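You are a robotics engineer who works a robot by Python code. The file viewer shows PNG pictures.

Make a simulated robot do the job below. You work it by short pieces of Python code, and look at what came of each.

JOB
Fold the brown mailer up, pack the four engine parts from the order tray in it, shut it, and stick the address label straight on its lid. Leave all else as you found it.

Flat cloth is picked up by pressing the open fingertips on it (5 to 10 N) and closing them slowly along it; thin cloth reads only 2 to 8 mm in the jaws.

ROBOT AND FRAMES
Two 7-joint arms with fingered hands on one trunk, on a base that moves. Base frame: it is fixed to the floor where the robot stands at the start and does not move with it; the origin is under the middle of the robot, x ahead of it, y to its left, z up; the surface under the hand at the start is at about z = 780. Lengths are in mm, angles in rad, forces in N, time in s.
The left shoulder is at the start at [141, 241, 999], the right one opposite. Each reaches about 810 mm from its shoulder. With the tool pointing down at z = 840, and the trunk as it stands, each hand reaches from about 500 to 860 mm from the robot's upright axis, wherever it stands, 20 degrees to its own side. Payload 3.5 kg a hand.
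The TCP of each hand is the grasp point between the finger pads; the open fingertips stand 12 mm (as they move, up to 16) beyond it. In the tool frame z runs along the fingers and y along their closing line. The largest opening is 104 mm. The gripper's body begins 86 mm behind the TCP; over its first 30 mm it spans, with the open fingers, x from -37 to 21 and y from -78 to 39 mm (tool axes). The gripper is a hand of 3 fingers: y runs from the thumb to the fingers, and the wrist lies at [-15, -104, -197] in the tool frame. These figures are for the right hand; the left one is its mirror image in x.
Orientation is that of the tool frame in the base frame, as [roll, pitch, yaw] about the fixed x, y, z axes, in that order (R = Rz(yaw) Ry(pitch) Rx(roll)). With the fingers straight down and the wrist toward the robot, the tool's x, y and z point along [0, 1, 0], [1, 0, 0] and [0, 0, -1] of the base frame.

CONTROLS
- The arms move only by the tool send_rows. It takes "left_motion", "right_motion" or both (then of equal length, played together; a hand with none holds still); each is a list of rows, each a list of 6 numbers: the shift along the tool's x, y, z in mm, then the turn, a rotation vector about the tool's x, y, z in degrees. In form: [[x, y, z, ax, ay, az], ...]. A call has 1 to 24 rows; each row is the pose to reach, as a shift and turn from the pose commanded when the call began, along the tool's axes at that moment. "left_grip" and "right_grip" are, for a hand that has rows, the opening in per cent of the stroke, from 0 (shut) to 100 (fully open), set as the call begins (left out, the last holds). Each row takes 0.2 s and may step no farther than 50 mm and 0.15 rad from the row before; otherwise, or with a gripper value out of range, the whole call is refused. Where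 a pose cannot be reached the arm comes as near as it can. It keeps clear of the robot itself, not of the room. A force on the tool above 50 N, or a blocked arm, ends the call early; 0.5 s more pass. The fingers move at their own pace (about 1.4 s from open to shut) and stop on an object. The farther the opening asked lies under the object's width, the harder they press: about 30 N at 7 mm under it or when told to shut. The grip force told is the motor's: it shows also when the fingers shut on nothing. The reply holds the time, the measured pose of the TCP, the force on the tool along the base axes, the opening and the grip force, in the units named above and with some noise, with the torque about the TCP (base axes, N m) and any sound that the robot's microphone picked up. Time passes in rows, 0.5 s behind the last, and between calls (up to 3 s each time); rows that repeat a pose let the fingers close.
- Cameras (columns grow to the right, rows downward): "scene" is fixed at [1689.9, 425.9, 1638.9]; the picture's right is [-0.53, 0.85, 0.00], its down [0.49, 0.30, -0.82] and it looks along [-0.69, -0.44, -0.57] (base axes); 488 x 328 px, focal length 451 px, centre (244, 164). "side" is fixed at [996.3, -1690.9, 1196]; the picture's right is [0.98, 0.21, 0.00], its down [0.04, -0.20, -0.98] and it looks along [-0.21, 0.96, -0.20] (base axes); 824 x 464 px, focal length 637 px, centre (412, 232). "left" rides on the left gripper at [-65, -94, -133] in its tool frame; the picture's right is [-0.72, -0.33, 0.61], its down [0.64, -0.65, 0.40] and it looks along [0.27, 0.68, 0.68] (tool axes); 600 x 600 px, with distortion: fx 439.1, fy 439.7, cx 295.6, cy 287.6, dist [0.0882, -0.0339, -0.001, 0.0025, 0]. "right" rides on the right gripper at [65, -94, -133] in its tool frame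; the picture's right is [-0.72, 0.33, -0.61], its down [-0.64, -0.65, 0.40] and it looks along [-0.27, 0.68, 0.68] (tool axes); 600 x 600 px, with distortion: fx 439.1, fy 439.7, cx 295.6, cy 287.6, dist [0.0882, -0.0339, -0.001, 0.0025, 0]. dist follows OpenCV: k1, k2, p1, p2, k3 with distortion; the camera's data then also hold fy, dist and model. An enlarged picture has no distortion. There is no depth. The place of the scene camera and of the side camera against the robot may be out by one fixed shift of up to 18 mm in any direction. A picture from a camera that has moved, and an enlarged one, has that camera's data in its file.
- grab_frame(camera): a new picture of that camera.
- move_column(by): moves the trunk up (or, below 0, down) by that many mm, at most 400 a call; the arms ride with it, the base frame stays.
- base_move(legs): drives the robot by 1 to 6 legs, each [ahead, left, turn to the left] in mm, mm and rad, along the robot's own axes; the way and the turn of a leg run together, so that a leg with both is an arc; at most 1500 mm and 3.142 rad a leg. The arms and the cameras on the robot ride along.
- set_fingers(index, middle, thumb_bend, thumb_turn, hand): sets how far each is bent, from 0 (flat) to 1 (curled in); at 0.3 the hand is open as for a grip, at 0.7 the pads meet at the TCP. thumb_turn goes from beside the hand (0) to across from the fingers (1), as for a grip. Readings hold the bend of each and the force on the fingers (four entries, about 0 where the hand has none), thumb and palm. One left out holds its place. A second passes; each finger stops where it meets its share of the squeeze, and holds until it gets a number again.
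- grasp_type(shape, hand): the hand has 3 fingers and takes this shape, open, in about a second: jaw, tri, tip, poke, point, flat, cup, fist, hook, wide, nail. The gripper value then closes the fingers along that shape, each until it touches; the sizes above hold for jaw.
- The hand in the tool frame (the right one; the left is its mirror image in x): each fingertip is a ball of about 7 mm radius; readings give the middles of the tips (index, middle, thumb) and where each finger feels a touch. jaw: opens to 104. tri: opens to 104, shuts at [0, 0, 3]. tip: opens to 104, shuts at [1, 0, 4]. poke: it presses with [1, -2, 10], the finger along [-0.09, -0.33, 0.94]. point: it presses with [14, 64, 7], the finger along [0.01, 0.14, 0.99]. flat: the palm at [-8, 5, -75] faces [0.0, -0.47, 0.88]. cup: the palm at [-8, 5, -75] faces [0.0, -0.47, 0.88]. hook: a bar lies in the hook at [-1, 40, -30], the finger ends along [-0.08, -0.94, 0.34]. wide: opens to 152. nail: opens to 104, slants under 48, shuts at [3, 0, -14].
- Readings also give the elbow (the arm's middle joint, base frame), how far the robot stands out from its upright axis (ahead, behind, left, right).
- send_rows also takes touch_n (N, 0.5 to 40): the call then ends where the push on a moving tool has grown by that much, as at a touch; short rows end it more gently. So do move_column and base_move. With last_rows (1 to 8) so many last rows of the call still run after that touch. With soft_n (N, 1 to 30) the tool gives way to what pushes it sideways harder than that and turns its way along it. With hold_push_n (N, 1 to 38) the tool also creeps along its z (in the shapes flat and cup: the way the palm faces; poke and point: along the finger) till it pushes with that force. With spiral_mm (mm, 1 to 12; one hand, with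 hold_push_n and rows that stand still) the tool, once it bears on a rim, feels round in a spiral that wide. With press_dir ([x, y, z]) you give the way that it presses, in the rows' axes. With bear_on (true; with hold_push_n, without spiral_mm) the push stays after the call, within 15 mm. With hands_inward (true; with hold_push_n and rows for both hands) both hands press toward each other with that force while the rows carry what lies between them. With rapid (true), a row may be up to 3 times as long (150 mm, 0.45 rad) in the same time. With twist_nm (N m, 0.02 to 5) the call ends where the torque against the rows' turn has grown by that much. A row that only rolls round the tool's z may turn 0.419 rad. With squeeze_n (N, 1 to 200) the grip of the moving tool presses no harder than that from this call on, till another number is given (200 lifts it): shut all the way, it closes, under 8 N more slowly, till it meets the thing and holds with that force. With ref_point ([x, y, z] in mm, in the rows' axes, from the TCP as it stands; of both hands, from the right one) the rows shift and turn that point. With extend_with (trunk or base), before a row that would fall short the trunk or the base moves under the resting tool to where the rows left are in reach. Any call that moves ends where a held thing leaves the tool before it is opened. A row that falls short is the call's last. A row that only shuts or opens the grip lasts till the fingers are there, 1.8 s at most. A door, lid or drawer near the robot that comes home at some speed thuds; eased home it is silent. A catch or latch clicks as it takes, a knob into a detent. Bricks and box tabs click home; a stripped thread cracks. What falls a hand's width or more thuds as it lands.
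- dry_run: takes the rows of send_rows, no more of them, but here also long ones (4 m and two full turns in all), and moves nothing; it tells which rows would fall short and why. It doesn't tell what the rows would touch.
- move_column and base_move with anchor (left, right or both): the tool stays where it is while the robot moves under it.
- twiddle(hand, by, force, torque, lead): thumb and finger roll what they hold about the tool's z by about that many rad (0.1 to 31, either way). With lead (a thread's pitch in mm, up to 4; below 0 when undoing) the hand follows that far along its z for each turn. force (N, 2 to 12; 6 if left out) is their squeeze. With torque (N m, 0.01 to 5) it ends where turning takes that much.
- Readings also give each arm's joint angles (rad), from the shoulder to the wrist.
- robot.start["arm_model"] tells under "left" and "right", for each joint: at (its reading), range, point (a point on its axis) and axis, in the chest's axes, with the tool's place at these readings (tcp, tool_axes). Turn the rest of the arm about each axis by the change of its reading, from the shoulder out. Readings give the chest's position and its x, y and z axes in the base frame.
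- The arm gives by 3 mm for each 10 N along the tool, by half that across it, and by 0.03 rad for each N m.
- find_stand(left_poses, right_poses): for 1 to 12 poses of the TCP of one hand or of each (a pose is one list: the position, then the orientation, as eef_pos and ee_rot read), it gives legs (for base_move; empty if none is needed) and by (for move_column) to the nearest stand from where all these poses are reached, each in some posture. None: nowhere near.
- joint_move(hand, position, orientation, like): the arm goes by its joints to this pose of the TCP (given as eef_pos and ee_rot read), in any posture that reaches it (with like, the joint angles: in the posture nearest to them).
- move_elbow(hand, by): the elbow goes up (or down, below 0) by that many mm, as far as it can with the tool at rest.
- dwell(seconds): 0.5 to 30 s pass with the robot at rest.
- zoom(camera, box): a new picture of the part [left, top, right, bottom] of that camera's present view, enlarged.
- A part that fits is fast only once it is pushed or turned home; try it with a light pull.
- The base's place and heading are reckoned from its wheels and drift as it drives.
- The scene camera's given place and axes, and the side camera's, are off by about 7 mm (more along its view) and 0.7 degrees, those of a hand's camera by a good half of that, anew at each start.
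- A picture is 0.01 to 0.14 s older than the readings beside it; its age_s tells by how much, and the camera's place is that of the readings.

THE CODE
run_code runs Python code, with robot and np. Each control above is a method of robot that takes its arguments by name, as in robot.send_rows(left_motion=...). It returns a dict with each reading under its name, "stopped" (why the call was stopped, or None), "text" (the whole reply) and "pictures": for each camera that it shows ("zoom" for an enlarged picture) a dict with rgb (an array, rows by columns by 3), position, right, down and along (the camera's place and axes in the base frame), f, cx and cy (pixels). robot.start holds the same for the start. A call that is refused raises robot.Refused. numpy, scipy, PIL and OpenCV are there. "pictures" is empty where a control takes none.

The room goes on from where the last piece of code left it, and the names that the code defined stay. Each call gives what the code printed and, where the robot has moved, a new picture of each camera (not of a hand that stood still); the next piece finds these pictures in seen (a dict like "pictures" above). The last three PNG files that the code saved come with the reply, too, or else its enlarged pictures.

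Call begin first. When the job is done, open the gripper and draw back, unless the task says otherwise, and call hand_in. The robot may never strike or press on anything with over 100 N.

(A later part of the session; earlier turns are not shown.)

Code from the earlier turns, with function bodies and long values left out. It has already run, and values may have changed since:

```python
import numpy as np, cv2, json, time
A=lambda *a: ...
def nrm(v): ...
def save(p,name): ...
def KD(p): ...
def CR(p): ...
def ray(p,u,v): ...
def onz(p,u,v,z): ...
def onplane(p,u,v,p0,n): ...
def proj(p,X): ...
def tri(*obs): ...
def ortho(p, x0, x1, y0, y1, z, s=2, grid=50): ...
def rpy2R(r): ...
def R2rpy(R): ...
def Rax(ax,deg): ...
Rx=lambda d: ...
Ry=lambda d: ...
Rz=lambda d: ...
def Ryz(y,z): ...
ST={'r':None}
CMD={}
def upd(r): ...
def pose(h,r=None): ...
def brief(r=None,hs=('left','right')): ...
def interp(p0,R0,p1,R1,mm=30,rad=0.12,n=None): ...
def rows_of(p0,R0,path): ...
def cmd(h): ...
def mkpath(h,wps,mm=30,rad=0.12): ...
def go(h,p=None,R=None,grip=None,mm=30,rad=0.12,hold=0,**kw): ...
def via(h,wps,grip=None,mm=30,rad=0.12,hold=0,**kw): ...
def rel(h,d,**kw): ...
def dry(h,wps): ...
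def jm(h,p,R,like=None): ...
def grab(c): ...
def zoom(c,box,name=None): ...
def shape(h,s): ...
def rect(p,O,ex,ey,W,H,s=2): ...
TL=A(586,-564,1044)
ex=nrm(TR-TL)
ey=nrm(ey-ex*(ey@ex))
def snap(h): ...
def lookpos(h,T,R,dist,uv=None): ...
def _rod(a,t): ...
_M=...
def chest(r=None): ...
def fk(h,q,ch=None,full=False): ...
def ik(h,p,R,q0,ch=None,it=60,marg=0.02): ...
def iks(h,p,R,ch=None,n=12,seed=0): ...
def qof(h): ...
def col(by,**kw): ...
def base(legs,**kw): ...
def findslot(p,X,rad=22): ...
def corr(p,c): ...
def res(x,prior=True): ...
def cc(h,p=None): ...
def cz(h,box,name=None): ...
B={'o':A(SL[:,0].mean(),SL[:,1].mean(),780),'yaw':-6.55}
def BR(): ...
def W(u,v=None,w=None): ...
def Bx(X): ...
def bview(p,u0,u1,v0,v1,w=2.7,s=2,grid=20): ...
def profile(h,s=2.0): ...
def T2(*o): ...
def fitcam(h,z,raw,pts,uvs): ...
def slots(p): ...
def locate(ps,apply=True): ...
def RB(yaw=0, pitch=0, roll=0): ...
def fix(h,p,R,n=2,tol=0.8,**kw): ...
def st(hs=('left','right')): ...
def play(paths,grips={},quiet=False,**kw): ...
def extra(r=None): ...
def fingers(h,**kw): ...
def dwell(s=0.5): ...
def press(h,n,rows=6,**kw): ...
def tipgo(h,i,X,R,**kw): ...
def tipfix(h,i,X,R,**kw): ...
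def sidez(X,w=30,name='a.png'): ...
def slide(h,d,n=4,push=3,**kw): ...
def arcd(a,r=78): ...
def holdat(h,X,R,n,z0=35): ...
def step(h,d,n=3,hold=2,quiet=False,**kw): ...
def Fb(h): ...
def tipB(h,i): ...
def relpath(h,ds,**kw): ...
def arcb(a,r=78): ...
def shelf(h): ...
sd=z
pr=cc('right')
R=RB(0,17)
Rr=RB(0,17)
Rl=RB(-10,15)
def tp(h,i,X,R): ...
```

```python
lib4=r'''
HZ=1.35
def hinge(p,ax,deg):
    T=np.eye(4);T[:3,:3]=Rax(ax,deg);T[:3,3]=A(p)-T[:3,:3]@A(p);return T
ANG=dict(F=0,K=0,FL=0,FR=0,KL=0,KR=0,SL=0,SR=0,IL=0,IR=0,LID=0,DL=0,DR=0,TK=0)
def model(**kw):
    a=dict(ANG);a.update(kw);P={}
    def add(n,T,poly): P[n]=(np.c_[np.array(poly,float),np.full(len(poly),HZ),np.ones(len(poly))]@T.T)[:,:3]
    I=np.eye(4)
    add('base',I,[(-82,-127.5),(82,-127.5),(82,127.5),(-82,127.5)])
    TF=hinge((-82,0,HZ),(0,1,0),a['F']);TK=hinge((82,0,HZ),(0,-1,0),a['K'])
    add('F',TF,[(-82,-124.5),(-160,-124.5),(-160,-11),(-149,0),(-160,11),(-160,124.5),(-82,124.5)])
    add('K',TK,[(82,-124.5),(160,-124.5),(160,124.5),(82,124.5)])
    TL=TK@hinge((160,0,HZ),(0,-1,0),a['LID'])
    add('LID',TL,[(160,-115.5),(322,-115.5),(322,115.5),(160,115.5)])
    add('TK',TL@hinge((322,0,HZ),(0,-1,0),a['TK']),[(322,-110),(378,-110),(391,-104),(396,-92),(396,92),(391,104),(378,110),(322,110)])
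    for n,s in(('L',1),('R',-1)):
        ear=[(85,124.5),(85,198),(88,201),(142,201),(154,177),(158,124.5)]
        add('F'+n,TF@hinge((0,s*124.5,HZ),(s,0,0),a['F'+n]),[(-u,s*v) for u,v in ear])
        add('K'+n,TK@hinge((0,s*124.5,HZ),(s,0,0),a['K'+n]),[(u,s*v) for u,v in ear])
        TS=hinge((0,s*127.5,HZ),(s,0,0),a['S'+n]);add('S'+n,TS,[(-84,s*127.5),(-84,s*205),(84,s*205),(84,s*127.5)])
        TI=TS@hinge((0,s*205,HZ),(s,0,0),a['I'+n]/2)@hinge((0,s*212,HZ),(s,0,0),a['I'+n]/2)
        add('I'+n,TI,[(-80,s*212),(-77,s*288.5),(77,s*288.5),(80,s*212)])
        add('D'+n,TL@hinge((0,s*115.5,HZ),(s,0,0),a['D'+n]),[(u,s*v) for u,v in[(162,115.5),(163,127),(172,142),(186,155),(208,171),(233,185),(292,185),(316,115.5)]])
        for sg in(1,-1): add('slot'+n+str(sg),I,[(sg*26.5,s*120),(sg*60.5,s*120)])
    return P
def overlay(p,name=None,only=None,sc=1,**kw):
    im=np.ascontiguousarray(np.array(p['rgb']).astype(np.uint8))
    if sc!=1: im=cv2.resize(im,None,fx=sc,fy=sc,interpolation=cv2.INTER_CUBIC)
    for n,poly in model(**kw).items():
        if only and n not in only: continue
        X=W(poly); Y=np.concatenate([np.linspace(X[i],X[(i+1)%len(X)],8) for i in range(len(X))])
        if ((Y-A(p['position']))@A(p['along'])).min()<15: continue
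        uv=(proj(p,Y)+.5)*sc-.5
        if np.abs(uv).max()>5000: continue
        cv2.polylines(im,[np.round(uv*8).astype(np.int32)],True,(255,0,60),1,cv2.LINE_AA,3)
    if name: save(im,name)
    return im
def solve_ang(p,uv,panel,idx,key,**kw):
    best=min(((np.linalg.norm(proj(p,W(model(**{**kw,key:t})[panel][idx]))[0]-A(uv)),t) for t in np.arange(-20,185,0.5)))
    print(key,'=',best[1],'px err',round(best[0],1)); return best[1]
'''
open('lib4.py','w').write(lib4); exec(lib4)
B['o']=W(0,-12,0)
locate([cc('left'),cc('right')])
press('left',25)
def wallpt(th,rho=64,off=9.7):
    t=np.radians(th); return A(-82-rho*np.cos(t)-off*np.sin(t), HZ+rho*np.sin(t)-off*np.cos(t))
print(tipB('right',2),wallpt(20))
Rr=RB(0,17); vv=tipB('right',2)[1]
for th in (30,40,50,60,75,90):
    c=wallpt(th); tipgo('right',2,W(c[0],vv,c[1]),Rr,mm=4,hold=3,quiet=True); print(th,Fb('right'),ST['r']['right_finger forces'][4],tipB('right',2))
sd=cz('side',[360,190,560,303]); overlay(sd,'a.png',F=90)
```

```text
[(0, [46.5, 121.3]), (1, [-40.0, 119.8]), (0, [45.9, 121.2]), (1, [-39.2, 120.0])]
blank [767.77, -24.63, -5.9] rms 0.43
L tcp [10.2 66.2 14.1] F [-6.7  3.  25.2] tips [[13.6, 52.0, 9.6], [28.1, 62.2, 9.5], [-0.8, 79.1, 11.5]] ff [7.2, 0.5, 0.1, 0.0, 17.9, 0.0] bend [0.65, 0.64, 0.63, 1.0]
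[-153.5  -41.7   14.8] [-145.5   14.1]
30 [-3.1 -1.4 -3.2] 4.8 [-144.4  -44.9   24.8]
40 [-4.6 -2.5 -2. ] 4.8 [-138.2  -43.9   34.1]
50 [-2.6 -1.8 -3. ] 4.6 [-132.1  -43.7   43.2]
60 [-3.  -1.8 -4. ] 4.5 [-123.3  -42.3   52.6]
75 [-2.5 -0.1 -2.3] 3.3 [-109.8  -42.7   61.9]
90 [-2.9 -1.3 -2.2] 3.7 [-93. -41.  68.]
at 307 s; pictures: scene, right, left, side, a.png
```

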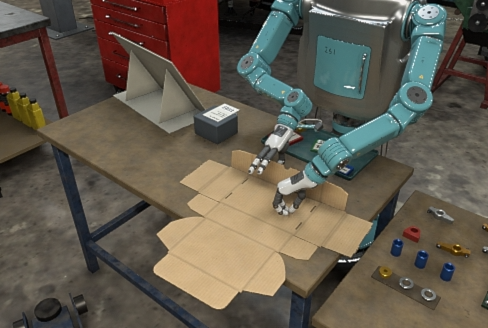

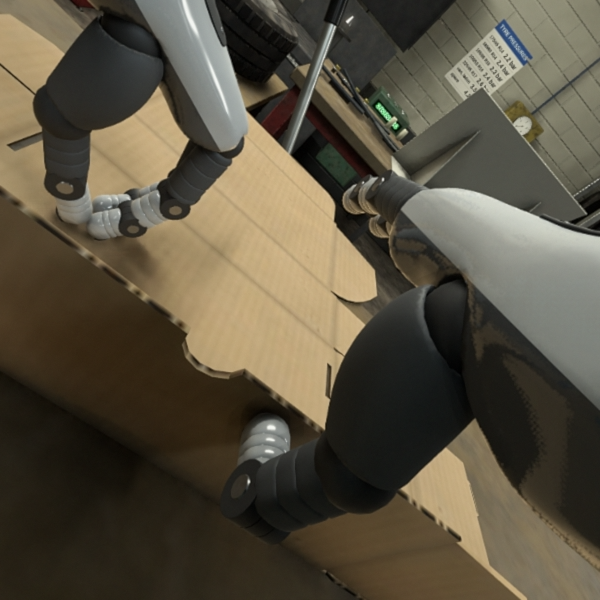

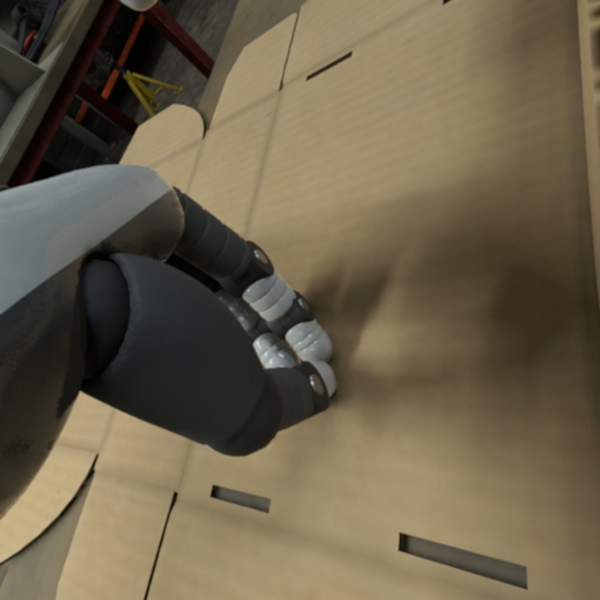

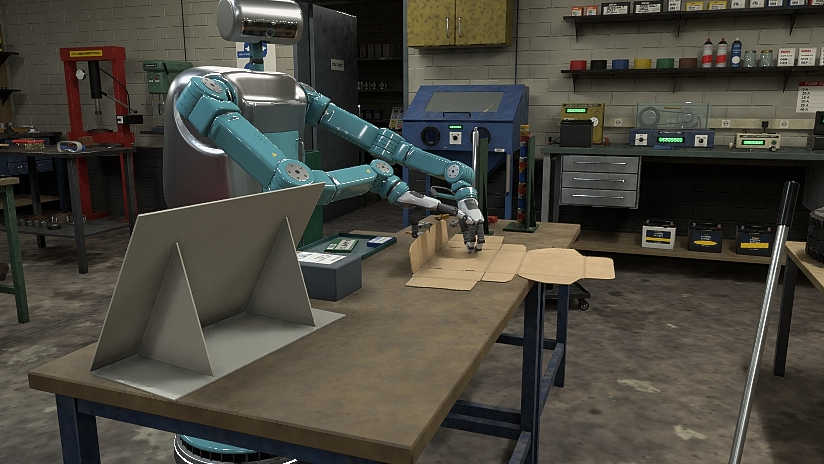

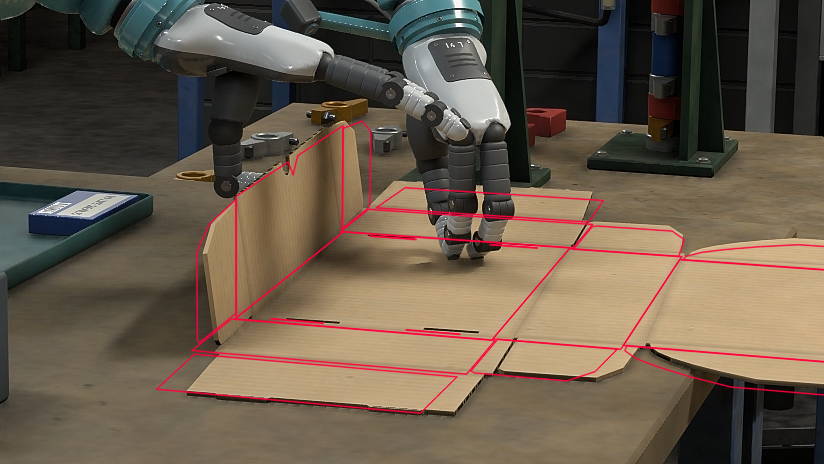

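```python
for th in (80,70,60,50):
    c=wallpt(th); tipgo('right',2,W(c[0],vv,c[1]),Rr,mm=4,hold=3,quiet=True); print(th,Fb('right'),ST['r']['right_finger forces'][4],tipB('right',2))
step('right',[-25,0,10],quiet=True)
locate([cc('left'),cc('right')])
sd=cz('side',[360,190,560,303]); overlay(sd,'a.png',F=60)
```

```text
80 [-2.4 -0.8 -1.3] 1.9 [-101.6  -41.    64. ]
70 [-0.4 -0.5 -0.5] 1.8 [-112.6  -41.8   58.4]
60 [-0.5  0.   0.9] 0.4 [-120.7  -42.1   52.6]
50 [-0.3  1.2 -0.6] 0.1 [-129.2  -43.2   43.4]
[(0, [47.4, 118.9]), (1, [-41.4, 115.1]), (2, [58.0, -124.9]), (0, [42.9, 118.5]), (2, [53.8, -120.4])]
blank [774.54, -29.0, -3.41] rms 1.81
at 314 s; pictures: scene, right, side, a.png
```

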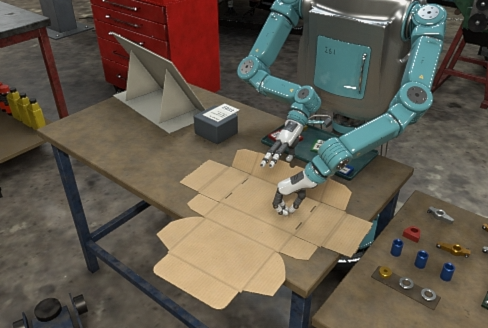

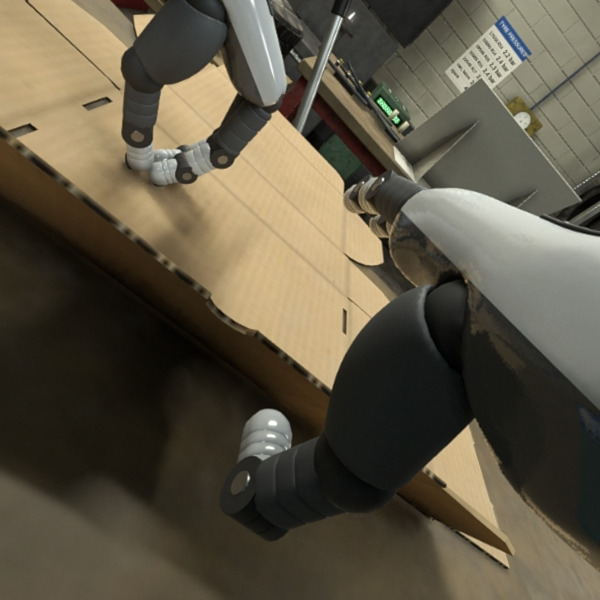

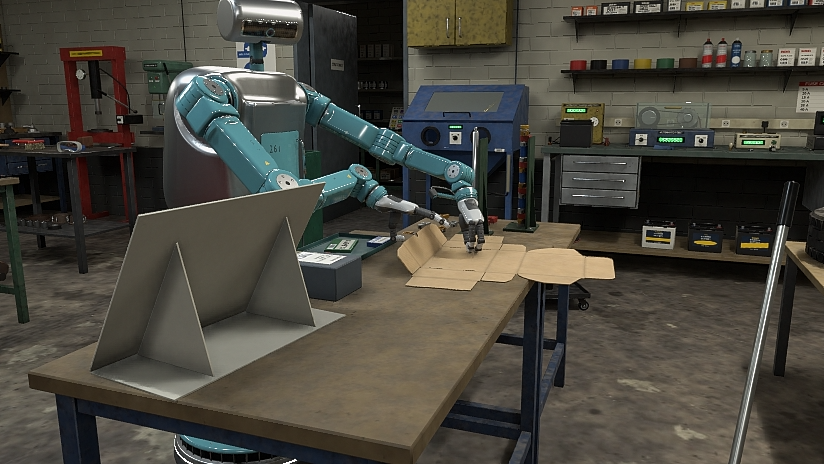

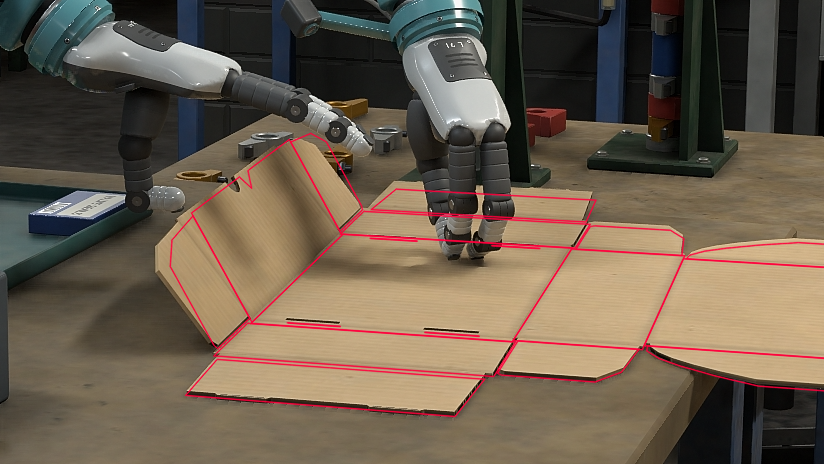

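```python
sc=cz('scene',[270,0,450,150],'a.png'); sd=cz('side',[150,50,400,250],'b.png'); print(chest())
```

```text
(array([ 178.7,  -21.8, 1198.9]), array([[ 1. ,  0.1,  0.1],
       [-0.1,  1. , -0. ],
       [-0.1,  0. ,  1. ]]))
at 314 s; pictures: a.png, b.png
```

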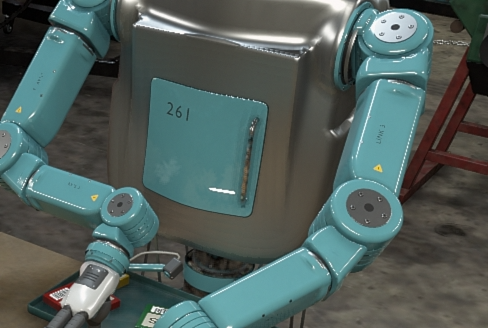

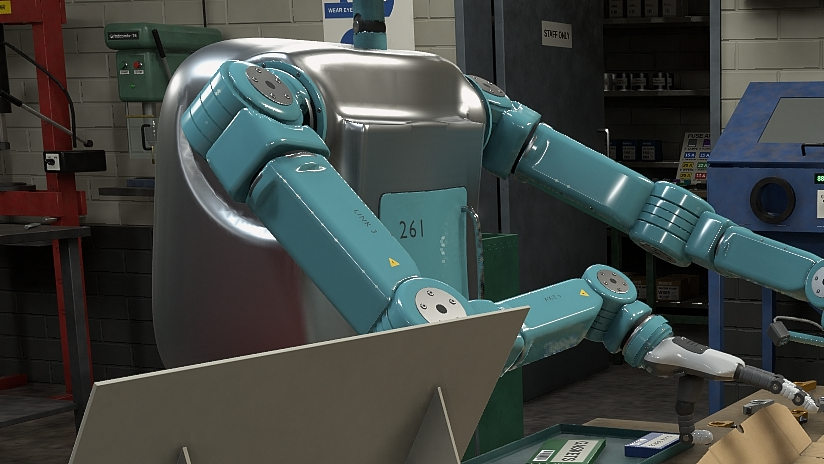

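```python
c,C=chest()
for n,o in dict(t261=((sc,178,111),(sd,412,229)),tl=((sc,152,79),(sd,381,194)),tr=((sc,268,104),(sd,466,188)),hd=((sc,256,122),(sd,470,210))).items():
    X,e=tri(*o);print(n,X,(X-c)@C,e)
# bottom of panel / chest, on the plane x=+125 of the chest
for uv in[(144,188),(250,215),(205,255)]: print((onplane(sc,*uv,c+C[:,0]*115,C[:,0])-c)@C)
```

```text
t261 [ 266.4  -75.1 1074.8] [ 109.   -42.2 -110.7] [0.4, 0.4]
tl [ 255.3 -127.9 1115.8] [ 99.1 -95.9 -70.6] [2.6, 2.6]
tr [ 277.2   66.7 1116.2] [ 97.   99.9 -70.6] [0.1, 0.1]
hd [ 286.    55.6 1089.4] [110.6  90.  -95.9] [0.2, 0.2]
[ 115.   -97.1 -264.7]
[ 115.    97.8 -255. ]
[ 115.    24.7 -359.1]
at 314 s; pictures: none, as the robot has not moved
```

```python
step('right',[-10,-40,90],quiet=True); step('left',[-20,0,110],quiet=True)
shape('right','point')
col(-100,anchor='both'); st()
locate([cc('left'),cc('right')])
def chk(h,poses,q=None):
    q=qof(h) if q is None else q; rg=_M[h][5]
    for p,R in poses:
        q,e,a=ik(h,A(p),R,q); print('  err',round(e,1),round(a,3),'q',np.round(q,2).tolist(),'marg',round(min((q-rg[:,0]).min(),(rg[:,1]-q).min()),2))
Rr=RB(15,28)
ps=[tp('right',0,W(wallpt(t,60)[0],0,wallpt(t,60)[1]),Rr) for t in(45,90,125)]
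chk('right',ps); dry('right',ps)
```

```text
| stopped in row 3 (left hand): the held thing left the tool; the commanded pose is now the measured one
None [216.2, -26.5, 1096.6] [0.2287, -0.0282, 0.9731] [-191.0, 563.0] [680.0, 240.0, 465.0, 346.0]
L tcp [-3.3 71.2 42.2] F [-0.7 -0.8  0.2] tips [[1.2, 55.3, 37.8], [14.2, 65.0, 38.3], [-13.1, 84.3, 39.0]] ff [0.1, 0.0, 0.0, 0.0, 0.0, 0.1] bend [0.64, 0.64, 0.64, 1.0]
R tcp [-139.3  -72.4  142.8] F [-0.3 -0.1 -0.3] tips [[-78.6, -60.6, 161.6], [-163.0, -81.4, 195.0], [-116.7, -55.5, 178.4]] ff [0.1, 0.0, 0.0, 0.0, 0.1, 0.0] bend [0.29, 1.0, 0.98, 0.87]
[(0, [42.9, 120.4]), (1, [-44.9, 120.2]), (2, [43.2, -122.2]), (3, [-44.6, -122.3]), (2, [42.7, -118.9]), (3, [-44.7, -118.7])]
blank [773.6, -29.19, -3.39] rms 1.1
  err 0.1 0.0 q [0.94, 0.37, -1.48, 2.17, -0.34, -1.46, 1.27] marg 0.34
  err 0.0 0.0 q [1.02, 0.36, -1.4, 2.11, -0.21, -1.41, 1.23] marg 0.4
  err 0.0 0.0 q [1.06, 0.35, -1.37, 1.99, -0.16, -1.31, 1.23] marg 0.52
every row is in reach
right fingertips at the last pose, as now bent (base frame): [[717.0, -26.0, 834.0], [636.0, -67.0, 852.0], [677.0, -31.0, 844.0]]
at 320 s; pictures: scene, right, left, side
```

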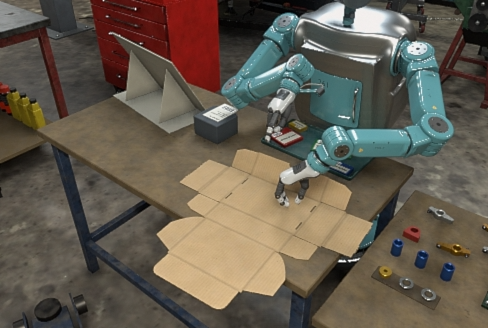

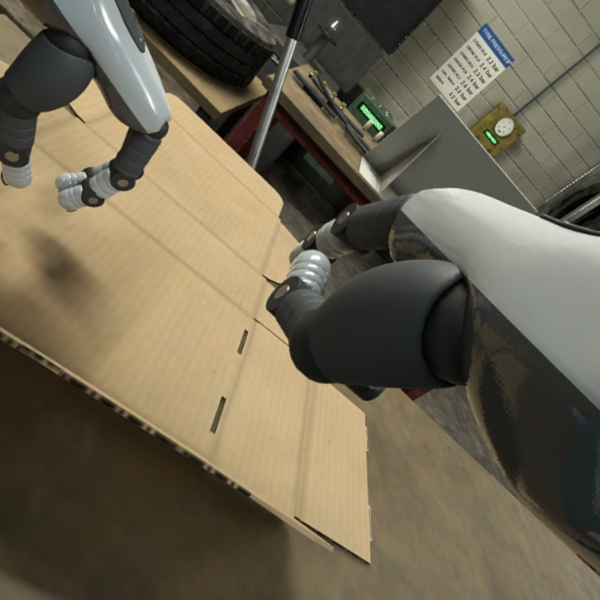

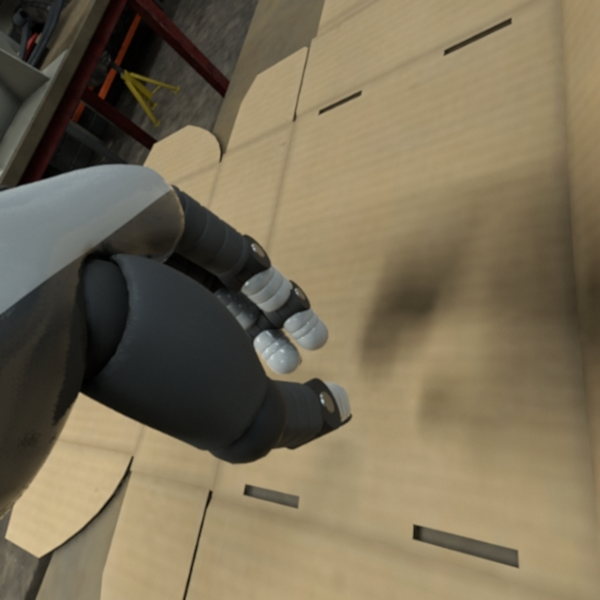

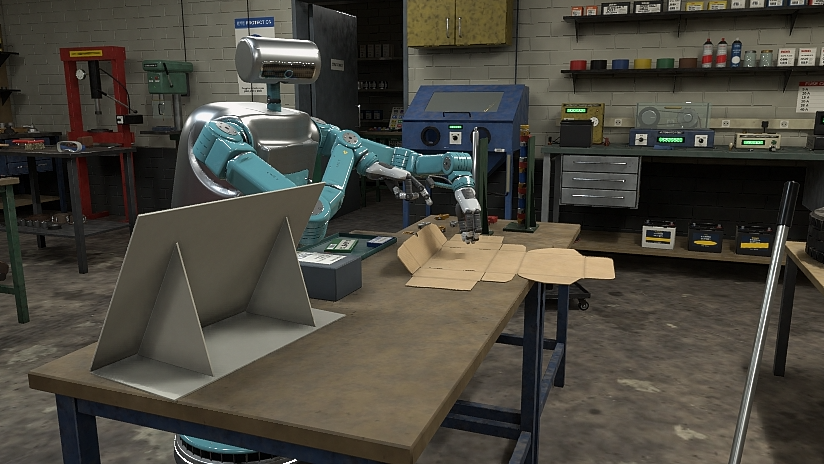

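```python
def boxdist(X,c,half,yaw):
    d=np.abs((X-c)@Rz(yaw))-half; return np.linalg.norm(np.maximum(d,0),axis=-1)
def clear(h,q=None):
    q=qof(h) if q is None else q
    p,R,pts,_=fk(h,q,None,True)
    seg=np.concatenate([np.linspace(pts[1],pts[3],8),np.linspace(pts[3],pts[5],8),np.linspace(pts[5],p+R@A(0,-60,-135),3)])
    out={'table':boxdist(seg,A(680,-380,760),A(335,650,20),-8.7).min(),'tray':boxdist(seg,A(435,-25,790),A(105,180,22),-9).min(),
         'disp':boxdist(seg,A(508,-385,820),A(70,60,38),-10.3).min()}
    # instruction board
    bs=np.array([TL+ex*a+ey*b for a in np.linspace(0,415,10) for b in np.linspace(-15,300,10)])
    out['board']=np.linalg.norm(seg[:,None]-bs[None],axis=-1).min()
    return {k:int(v-48) for k,v in out.items()}
def elbow(h,by):
    r=upd(robot.move_elbow(hand=h,by=by)); extra(r); print(h,r[h+'_elbow'],np.round(qof(h),2).tolist(),clear(h)); return r
for h in('left','right'): print(h,ST['r'][h+'_elbow'],clear(h))
step('left',[0,0,50],quiet=True)
elbow('right',120); elbow('left',60)
```

```text
left [529.3, 327.6, 997.6] {'table': 128, 'tray': 179, 'disp': 419, 'board': 625}
right [456.8, -329.6, 933.1] {'table': 105, 'tray': 117, 'disp': 27, 'board': 161}
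right [489.6, -372.2, 1049.1] [1.66, 0.32, -1.48, 2.18, 0.53, -1.84, 1.63] {'table': 204, 'tray': 172, 'disp': 144, 'board': 155}
left [538.9, 337.6, 1076.0] [1.74, 0.66, -1.56, 1.44, 1.58, -0.9, -0.09] {'table': 177, 'tray': 217, 'disp': 433, 'board': 627}
at 324 s; pictures: scene, left, side
```

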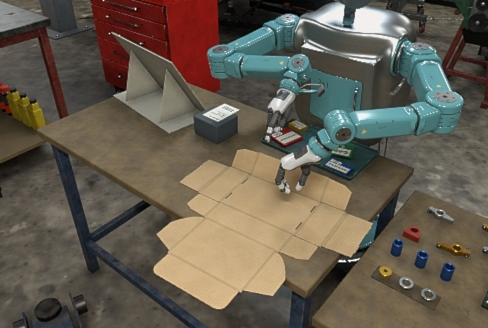

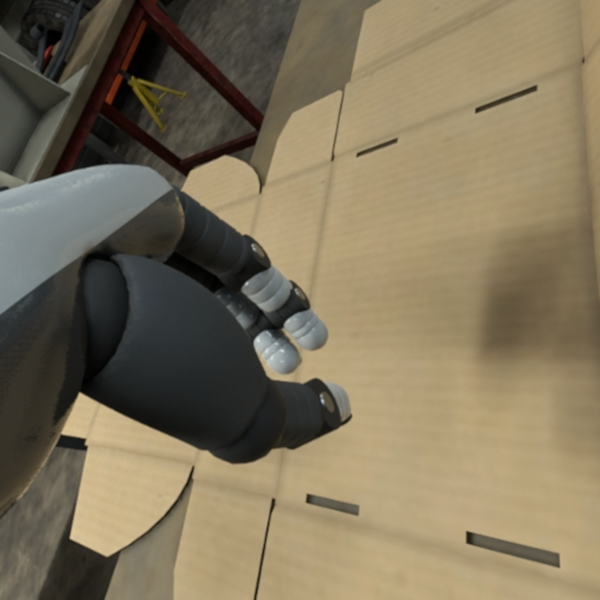

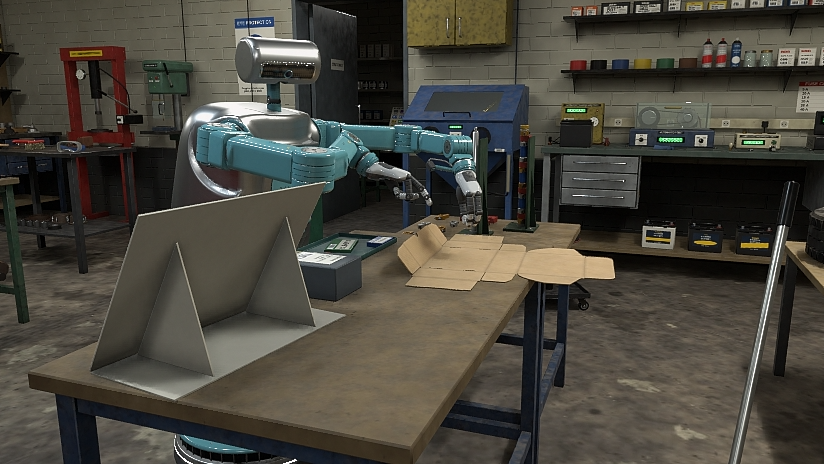

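```python
_play2=play
def play(paths,grips={},quiet=False,**kw):
    r=_play2(paths,grips,quiet,**kw)
    for h in paths:
        c=clear(h)
        if min(c.values())<45: print('CLEARANCE',h,c)
    return r
def extra(r=None):
    r=r or ST['r']
    for l in r['text'].split('\n'):
        if not l.startswith(('left_','right_','time','trunk travel','robot x','stands out','chest ','stopped in row')) and 'joints allow' not in l: print('  |',l)
go('left',W(30,15,90),RB(-55,-1),grip=25,quiet=True)
holdat('left',[30,15],RB(-55,-1),22)
Rr=RB(15,20); vv=12
tipgo('right',0,W(-165,vv,100),Rr,quiet=True); tipgo('right',0,W(-150,vv,48),Rr,quiet=True,mm=10); tipfix('right',0,W(-140,vv,46),Rr)
for th in (55,70,85,100,110,118):
    c=wallpt(th,58); tipgo('right',0,W(c[0],vv,c[1]),Rr,mm=4,hold=2,quiet=True); print(th,Fb('right'),ST['r']['right_finger forces'][0],tipB('right',0))
locate([cc('left')])
sd=cz('side',[360,190,560,303]); overlay(sd,'a.png',F=118)
```

```text
STOPPED stopped in row 5 (left hand): the force on the tool changed by as much as was asked; the commanded pose now lies on the row's line, as far along as the tool got
L tcp [30.8 13.1 14.7] F [-3.6  1.8 20.9] tips [[36.0, -5.3, 10.7], [51.6, 3.2, 10.2], [18.6, 30.2, 12.0]] ff [9.0, 1.7, 0.0, 0.1, 11.2, 0.0] bend [0.61, 0.6, 0.6, 1.0]
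STOPPED stopped in row 4 (left hand): the held thing left the tool; the commanded pose is now the measured one
55 [-1.4  0.1 -0.9] 1.1 [-123.8   11.2   43. ]
70 [-2.1 -0.6 -1.2] 2.7 [-112.4    9.1   52.6]
85 [-3.8 -1.2 -1.4] 3.9 [-94.1  15.1  59.7]
100 [-3.7  1.2  0.9] 3.5 [-82.8  14.1  62.2]
110 [-2.5  0.8  0.5] 3.3 [-71.5  12.3  59.4]
118 [-3.6  0.3  0.4] 3.6 [-63.9  14.1  59.7]
[(2, [43.8, -120.4])]
too few
at 345 s; pictures: scene, right, left, side, a.png
```

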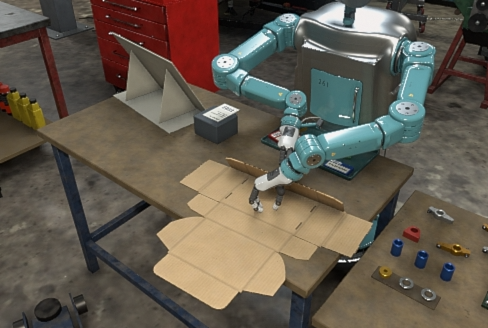

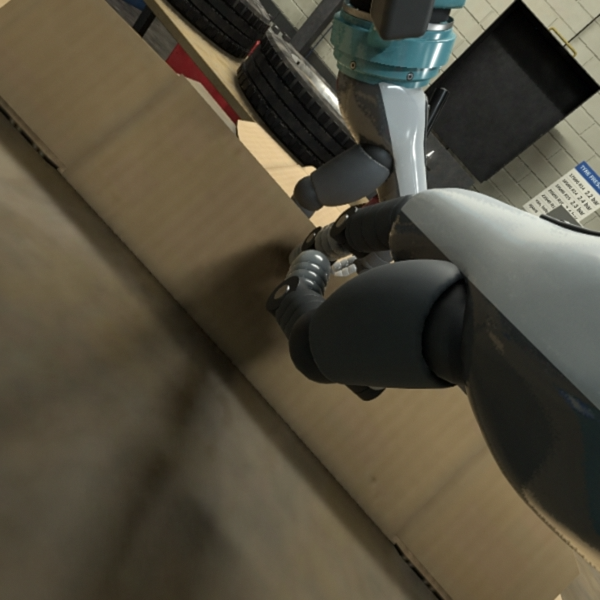

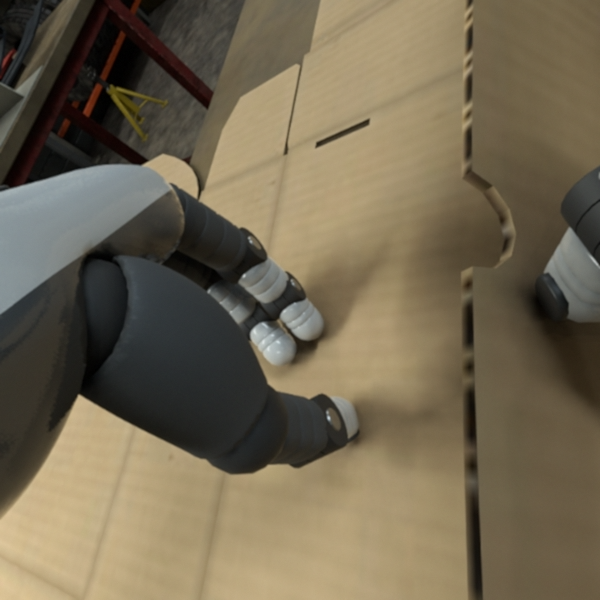

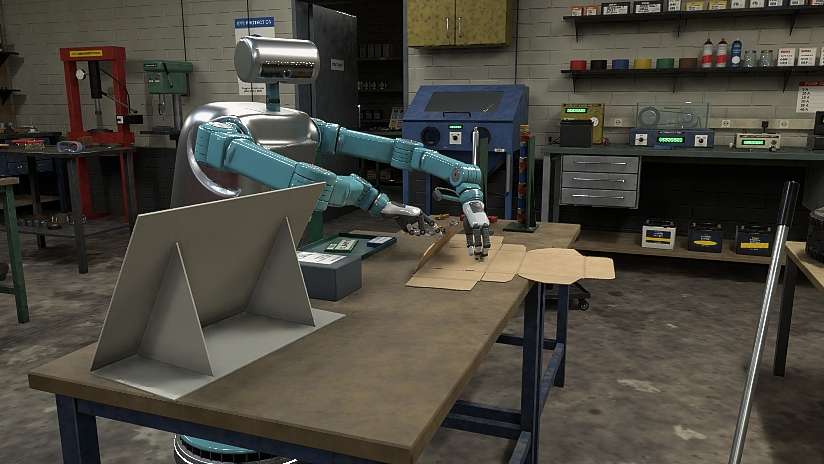

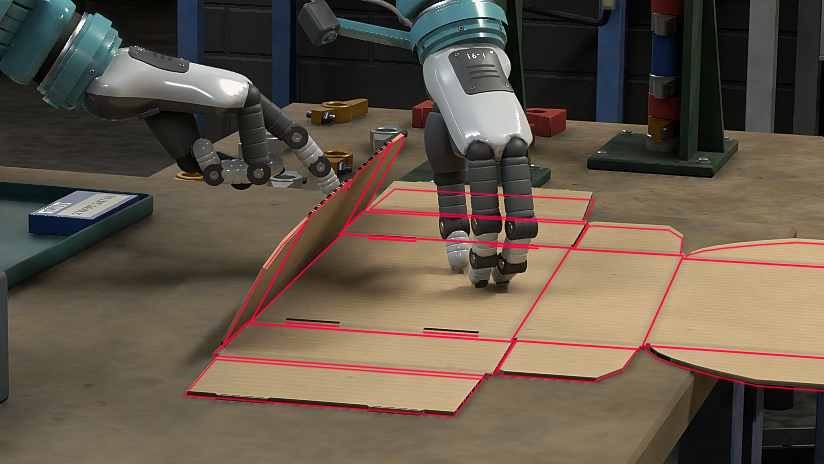

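```python
HOLD={'left':False,'right':False}
class Halt(Exception): pass
def play(paths,grips={},quiet=False,**kw):
    n=max(len(v) for v in paths.values())
    paths={h:list(v)+[v[-1]]*(n-len(v)) for h,v in paths.items()}
    i=0;first=True;tries=0
    while i<n:
        rem=n-i; sz=int(np.ceil(rem/np.ceil(rem/24)))
        a={}
        for h,v in paths.items():
            p0,R0=cmd(h); a[h+'_motion']=rows_of(p0,R0,v[i:i+sz])
            if h in grips and first: a[h+'_grip']=grips[h]
        first=False
        r=upd(robot.send_rows(**a,**kw)); extra(r)
        s=r['stopped']
        for h,v in paths.items():
            tgt=v[i+sz-1]; e=np.linalg.norm(tgt[0]-pose(h)[0])
            if s or 'hold_push_n' in kw or 'soft_n' in kw or e>12 or (e>2.5 and np.linalg.norm(A(r[h+'_force']))<1.5): CMD.pop(h,None)
            else: CMD[h]=tgt
        if s:
            if 'held thing left' in s and not any(HOLD[h] and h+' hand' in s for h in HOLD) and tries<4:
                tries+=1; row=int(s.split('row ')[1].split()[0].strip(':')); i+=max(0,row-1); print('(false held-thing stop, resuming)'); CMD.clear()
                # make sure that the next row is a small step
                for h in paths:
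                    p0,R0=cmd(h); ins=interp(p0,R0,*paths[h][i],n=2); paths[h]=paths[h][:i]+ins[:1]+paths[h][i:]
                n+=1; continue
            if 'as much as was asked' in s: print('touch at row',s.split('row ')[1].split()[0]); break
            st(tuple(paths)); raise Halt(s)
        for h,v in paths.items():
            e=np.linalg.norm(v[i+sz-1][0]-pose(h)[0])
            if e>14 and 'hold_push_n' not in kw and 'soft_n' not in kw: st(tuple(paths)); raise Halt('fell short %s %.1f'%(h,e))
        i+=sz
    for h in paths:
        c=clear(h)
        if min(c.values())<45: print('CLEARANCE',h,c)
    if not quiet: st(tuple(paths))
    return r
for th in (100,85,70):
    c=wallpt(th,58); tipgo('right',0,W(c[0],vv,c[1]),Rr,mm=4,hold=2,quiet=True); print(th,Fb('right'),ST['r']['right_finger forces'][0],tipB('right',0))
dwell(3)
sd=cz('side',[360,190,560,303]); overlay(sd,'a.png',F=90)
sd2=sidez(W(-82,-150,40),40,'b.png')
```

```text
100 [-0.2  1.1  0.5] 1.4 [-81.   12.1  60.9]
85 [-1.9 -0.   0.2] 1.0 [-94.7  11.7  59.5]
70 [-0.1 -0.6 -0.6] 0.0 [-108.    12.3   54.3]
at 353 s; pictures: scene, right, side, a.png, b.png
```

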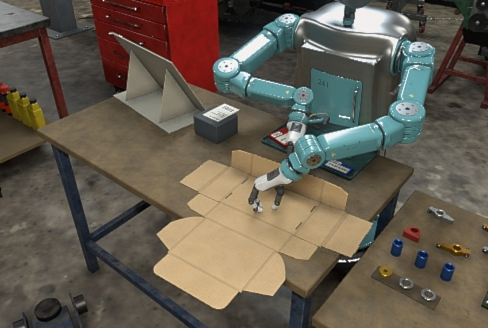

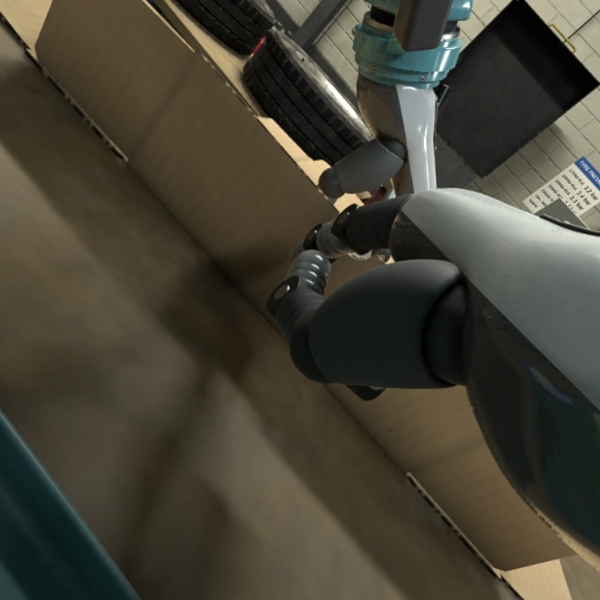

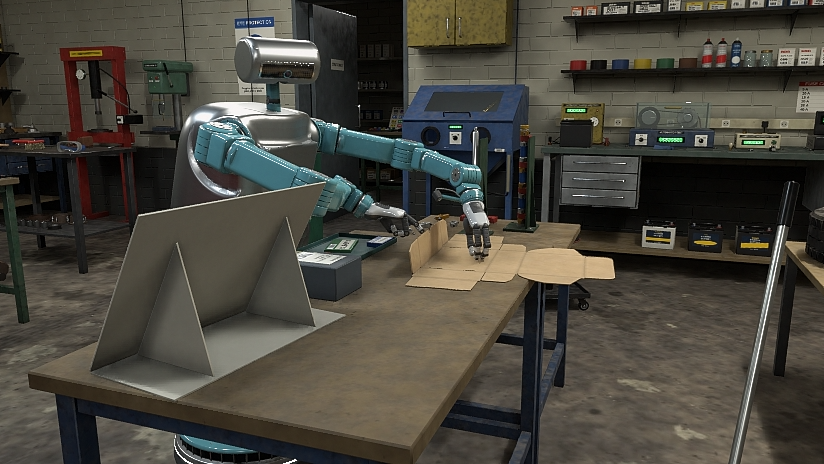

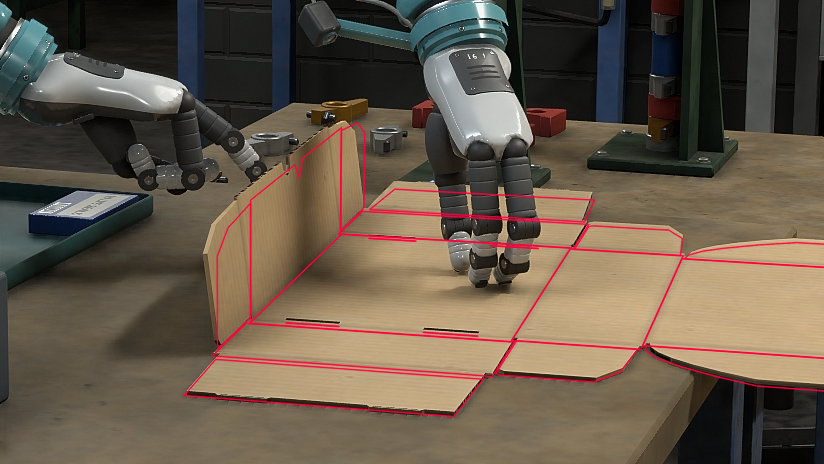

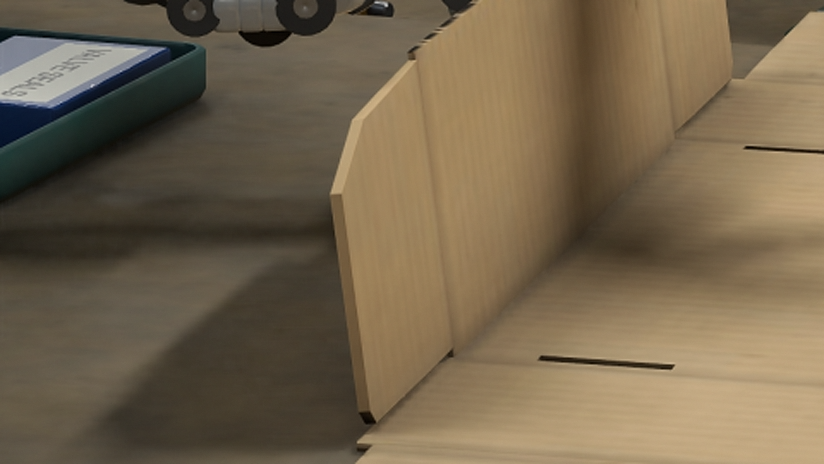

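```python
def arcpath(h,i,pts,R,mm=4): return mkpath(h,[tp(h,i,W(X),R) for X in pts],mm=mm)
f=lambda th:(wallpt(th,58)[0],vv,wallpt(th,58)[1])
pa=arcpath('right',0,[f(t) for t in (85,100,110,120,127)],Rr); play({'right':pa+[pa[-1]]*2})
sd=cz('side',[360,190,560,303]); overlay(sd,'b.png',F=127)
play({'right':arcpath('right',0,[f(t) for t in (115,100,85,70)],Rr)}); dwell(2)
sd=cz('side',[360,190,560,303]); overlay(sd,'a.png',F=90)
```

```text
R tcp [-111.7  -14.7   30.8] F [-3.8  0.4  0.8] tips [[-57.8, 13.7, 53.2], [-134.6, -31.5, 81.4], [-97.4, 7.4, 67.8]] ff [3.9, 0.1, 0.1, 0.1, 0.0, 0.1] bend [0.28, 1.0, 0.98, 0.87]
R tcp [-165.4  -16.2   29.6] F [0.5 0.5 0.2] tips [[-112.7, 12.4, 51.1], [-188.0, -32.9, 80.4], [-150.8, 6.0, 66.4]] ff [0.1, 0.0, 0.0, 0.0, 0.1, 0.1] bend [0.3, 1.0, 0.98, 0.87]
at 363 s; pictures: scene, right, side, b.png, a.png
```

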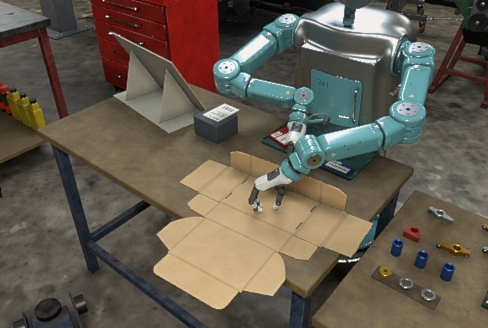

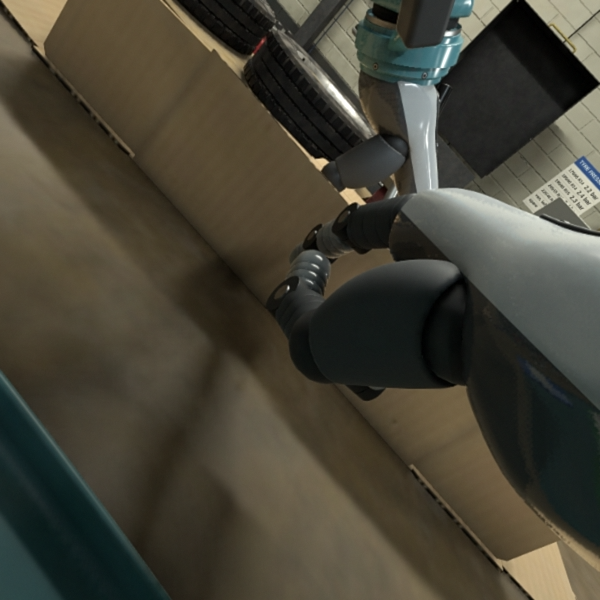

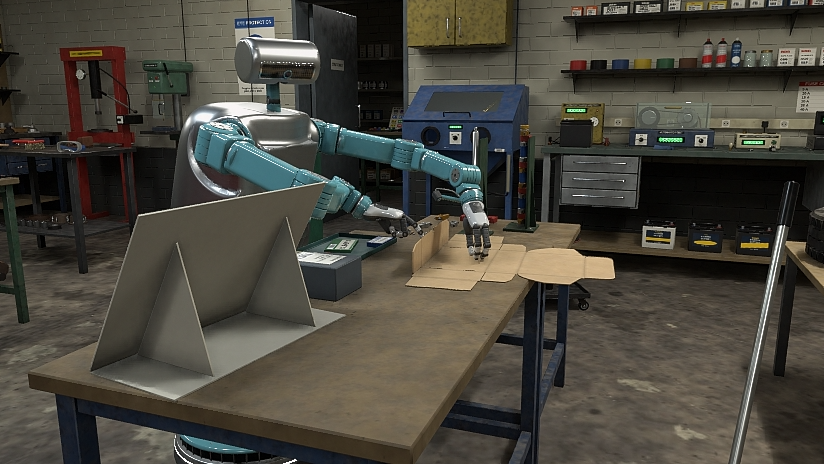

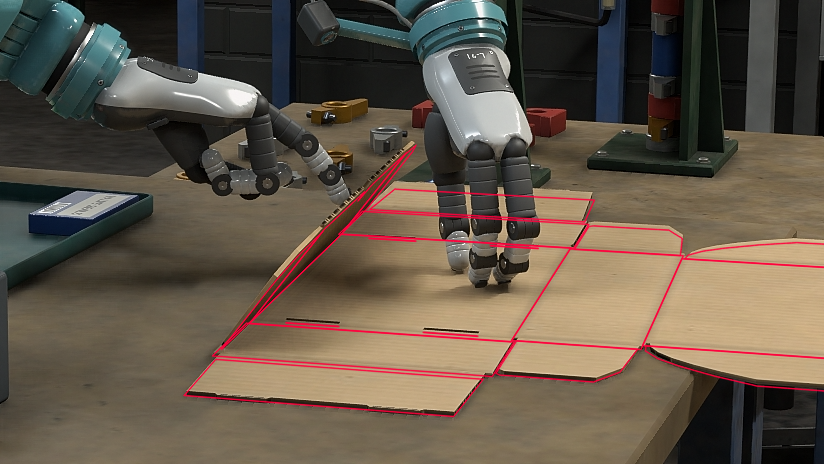

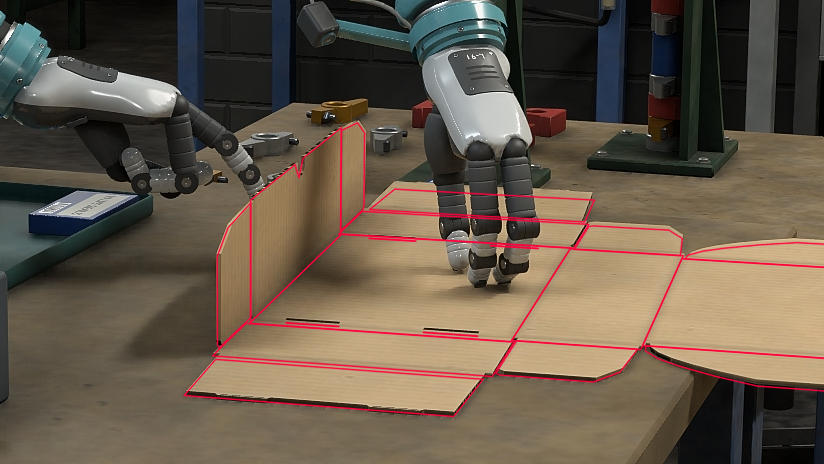

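```python
step('right',[-20,-30,70],quiet=True)
go('left',W(0,120,150),RB(-40,0),grip=70)
locate([cc('left'),cc('right')])
Bnow=dict(B)
B['o']=A(655,5,780);B['yaw']=-7.5
def sideR(th,tilt=20,fw=15,s=1):
    t=np.radians(th); y=A(np.sin(t),0,-np.cos(t)); z=nrm([np.sin(np.radians(fw)),-s*np.cos(np.radians(fw)),0]); z=nrm(z*np.cos(np.radians(tilt))+A(0,0,-np.sin(np.radians(tilt))))
    return BR()@Ryz(y,z)
def kpt(th,rho,off=0):
    t=np.radians(th); return A(82+rho*np.cos(t)+off*np.sin(t),HZ+rho*np.sin(t)-off*np.cos(t))
for th,ro in[(10,20),(30,40),(60,65),(90,90),(127,105)]:
    c=kpt(th,100,-20); print(th,[ (round(m,2),np.round(q,1).tolist()) for m,q in iks('left',W(c[0],108,c[1]),sideR(ro),n=10)[:2]])
R=RB(-50,15)
for th in(10,35,60):
    c=kpt(th,125,9); print('shelf',th,[ (round(m,2),np.round(q,1).tolist()) for m,q in iks('left',W(c[0],156,c[1])-R@A(0,-31,-13),R,n=10)[:1]])
B.update(Bnow)
```

```text
L tcp [ -1.8 123.9 137.1] F [-0.6  0.2  0.1] tips [[27.5, 91.0, 131.5], [38.4, 104.5, 132.7], [-35.4, 152.1, 134.4]] ff [0.1, 0.0, 0.0, 0.0, 0.0, 0.0] bend [0.42, 0.42, 0.42, 0.99]
[(0, [41.7, 122.2]), (1, [-45.6, 122.2]), (2, [41.7, -117.4])]
blank [771.94, -26.76, -3.31] rms 0.18
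10 [(np.float64(1.05), [1.5, 0.7, -1.5, 1.1, 1.8, -0.9, 1.8]), (np.float64(0.88), [1.2, 0.6, -0.9, 1.1, 1.4, -1.1, 1.8])]
30 [(np.float64(1.07), [1.4, 0.9, -1.4, 1.4, 1.5, -0.6, 1.8]), (np.float64(1.07), [1.5, 0.9, -1.5, 1.4, 1.6, -0.6, 1.8])]
60 [(np.float64(0.76), [1.4, 1.1, -1.4, 1.7, 1.1, -0.3, 1.9]), (np.float64(0.76), [0.8, 0.8, -0.6, 1.7, -2.0, 0.7, -1.7])]
90 [(np.float64(0.62), [1.3, 1.2, -1.5, 1.9, 1.9, 0.1, 0.7]), (np.float64(0.4), [0.9, 1.1, -1.0, 1.9, -2.5, 0.1, -1.4])]
127 [(np.float64(0.58), [0.9, 1.2, -1.3, 1.9, 1.2, 0.4, 1.0]), (np.float64(0.29), [0.4, 1.1, -0.7, 1.9, -2.6, -0.2, -1.7])]
shelf 10 [(np.float64(0.22), [1.5, 0.3, -1.2, 0.3, 2.1, -1.0, -1.3])]
shelf 35 [(np.float64(0.77), [1.3, 0.4, -0.6, 0.8, 1.4, -1.1, -0.9])]
shelf 60 [(np.float64(0.95), [1.6, 0.7, -1.3, 1.2, 1.9, -0.8, -0.7])]
at 367 s; pictures: scene, right, left, side
```

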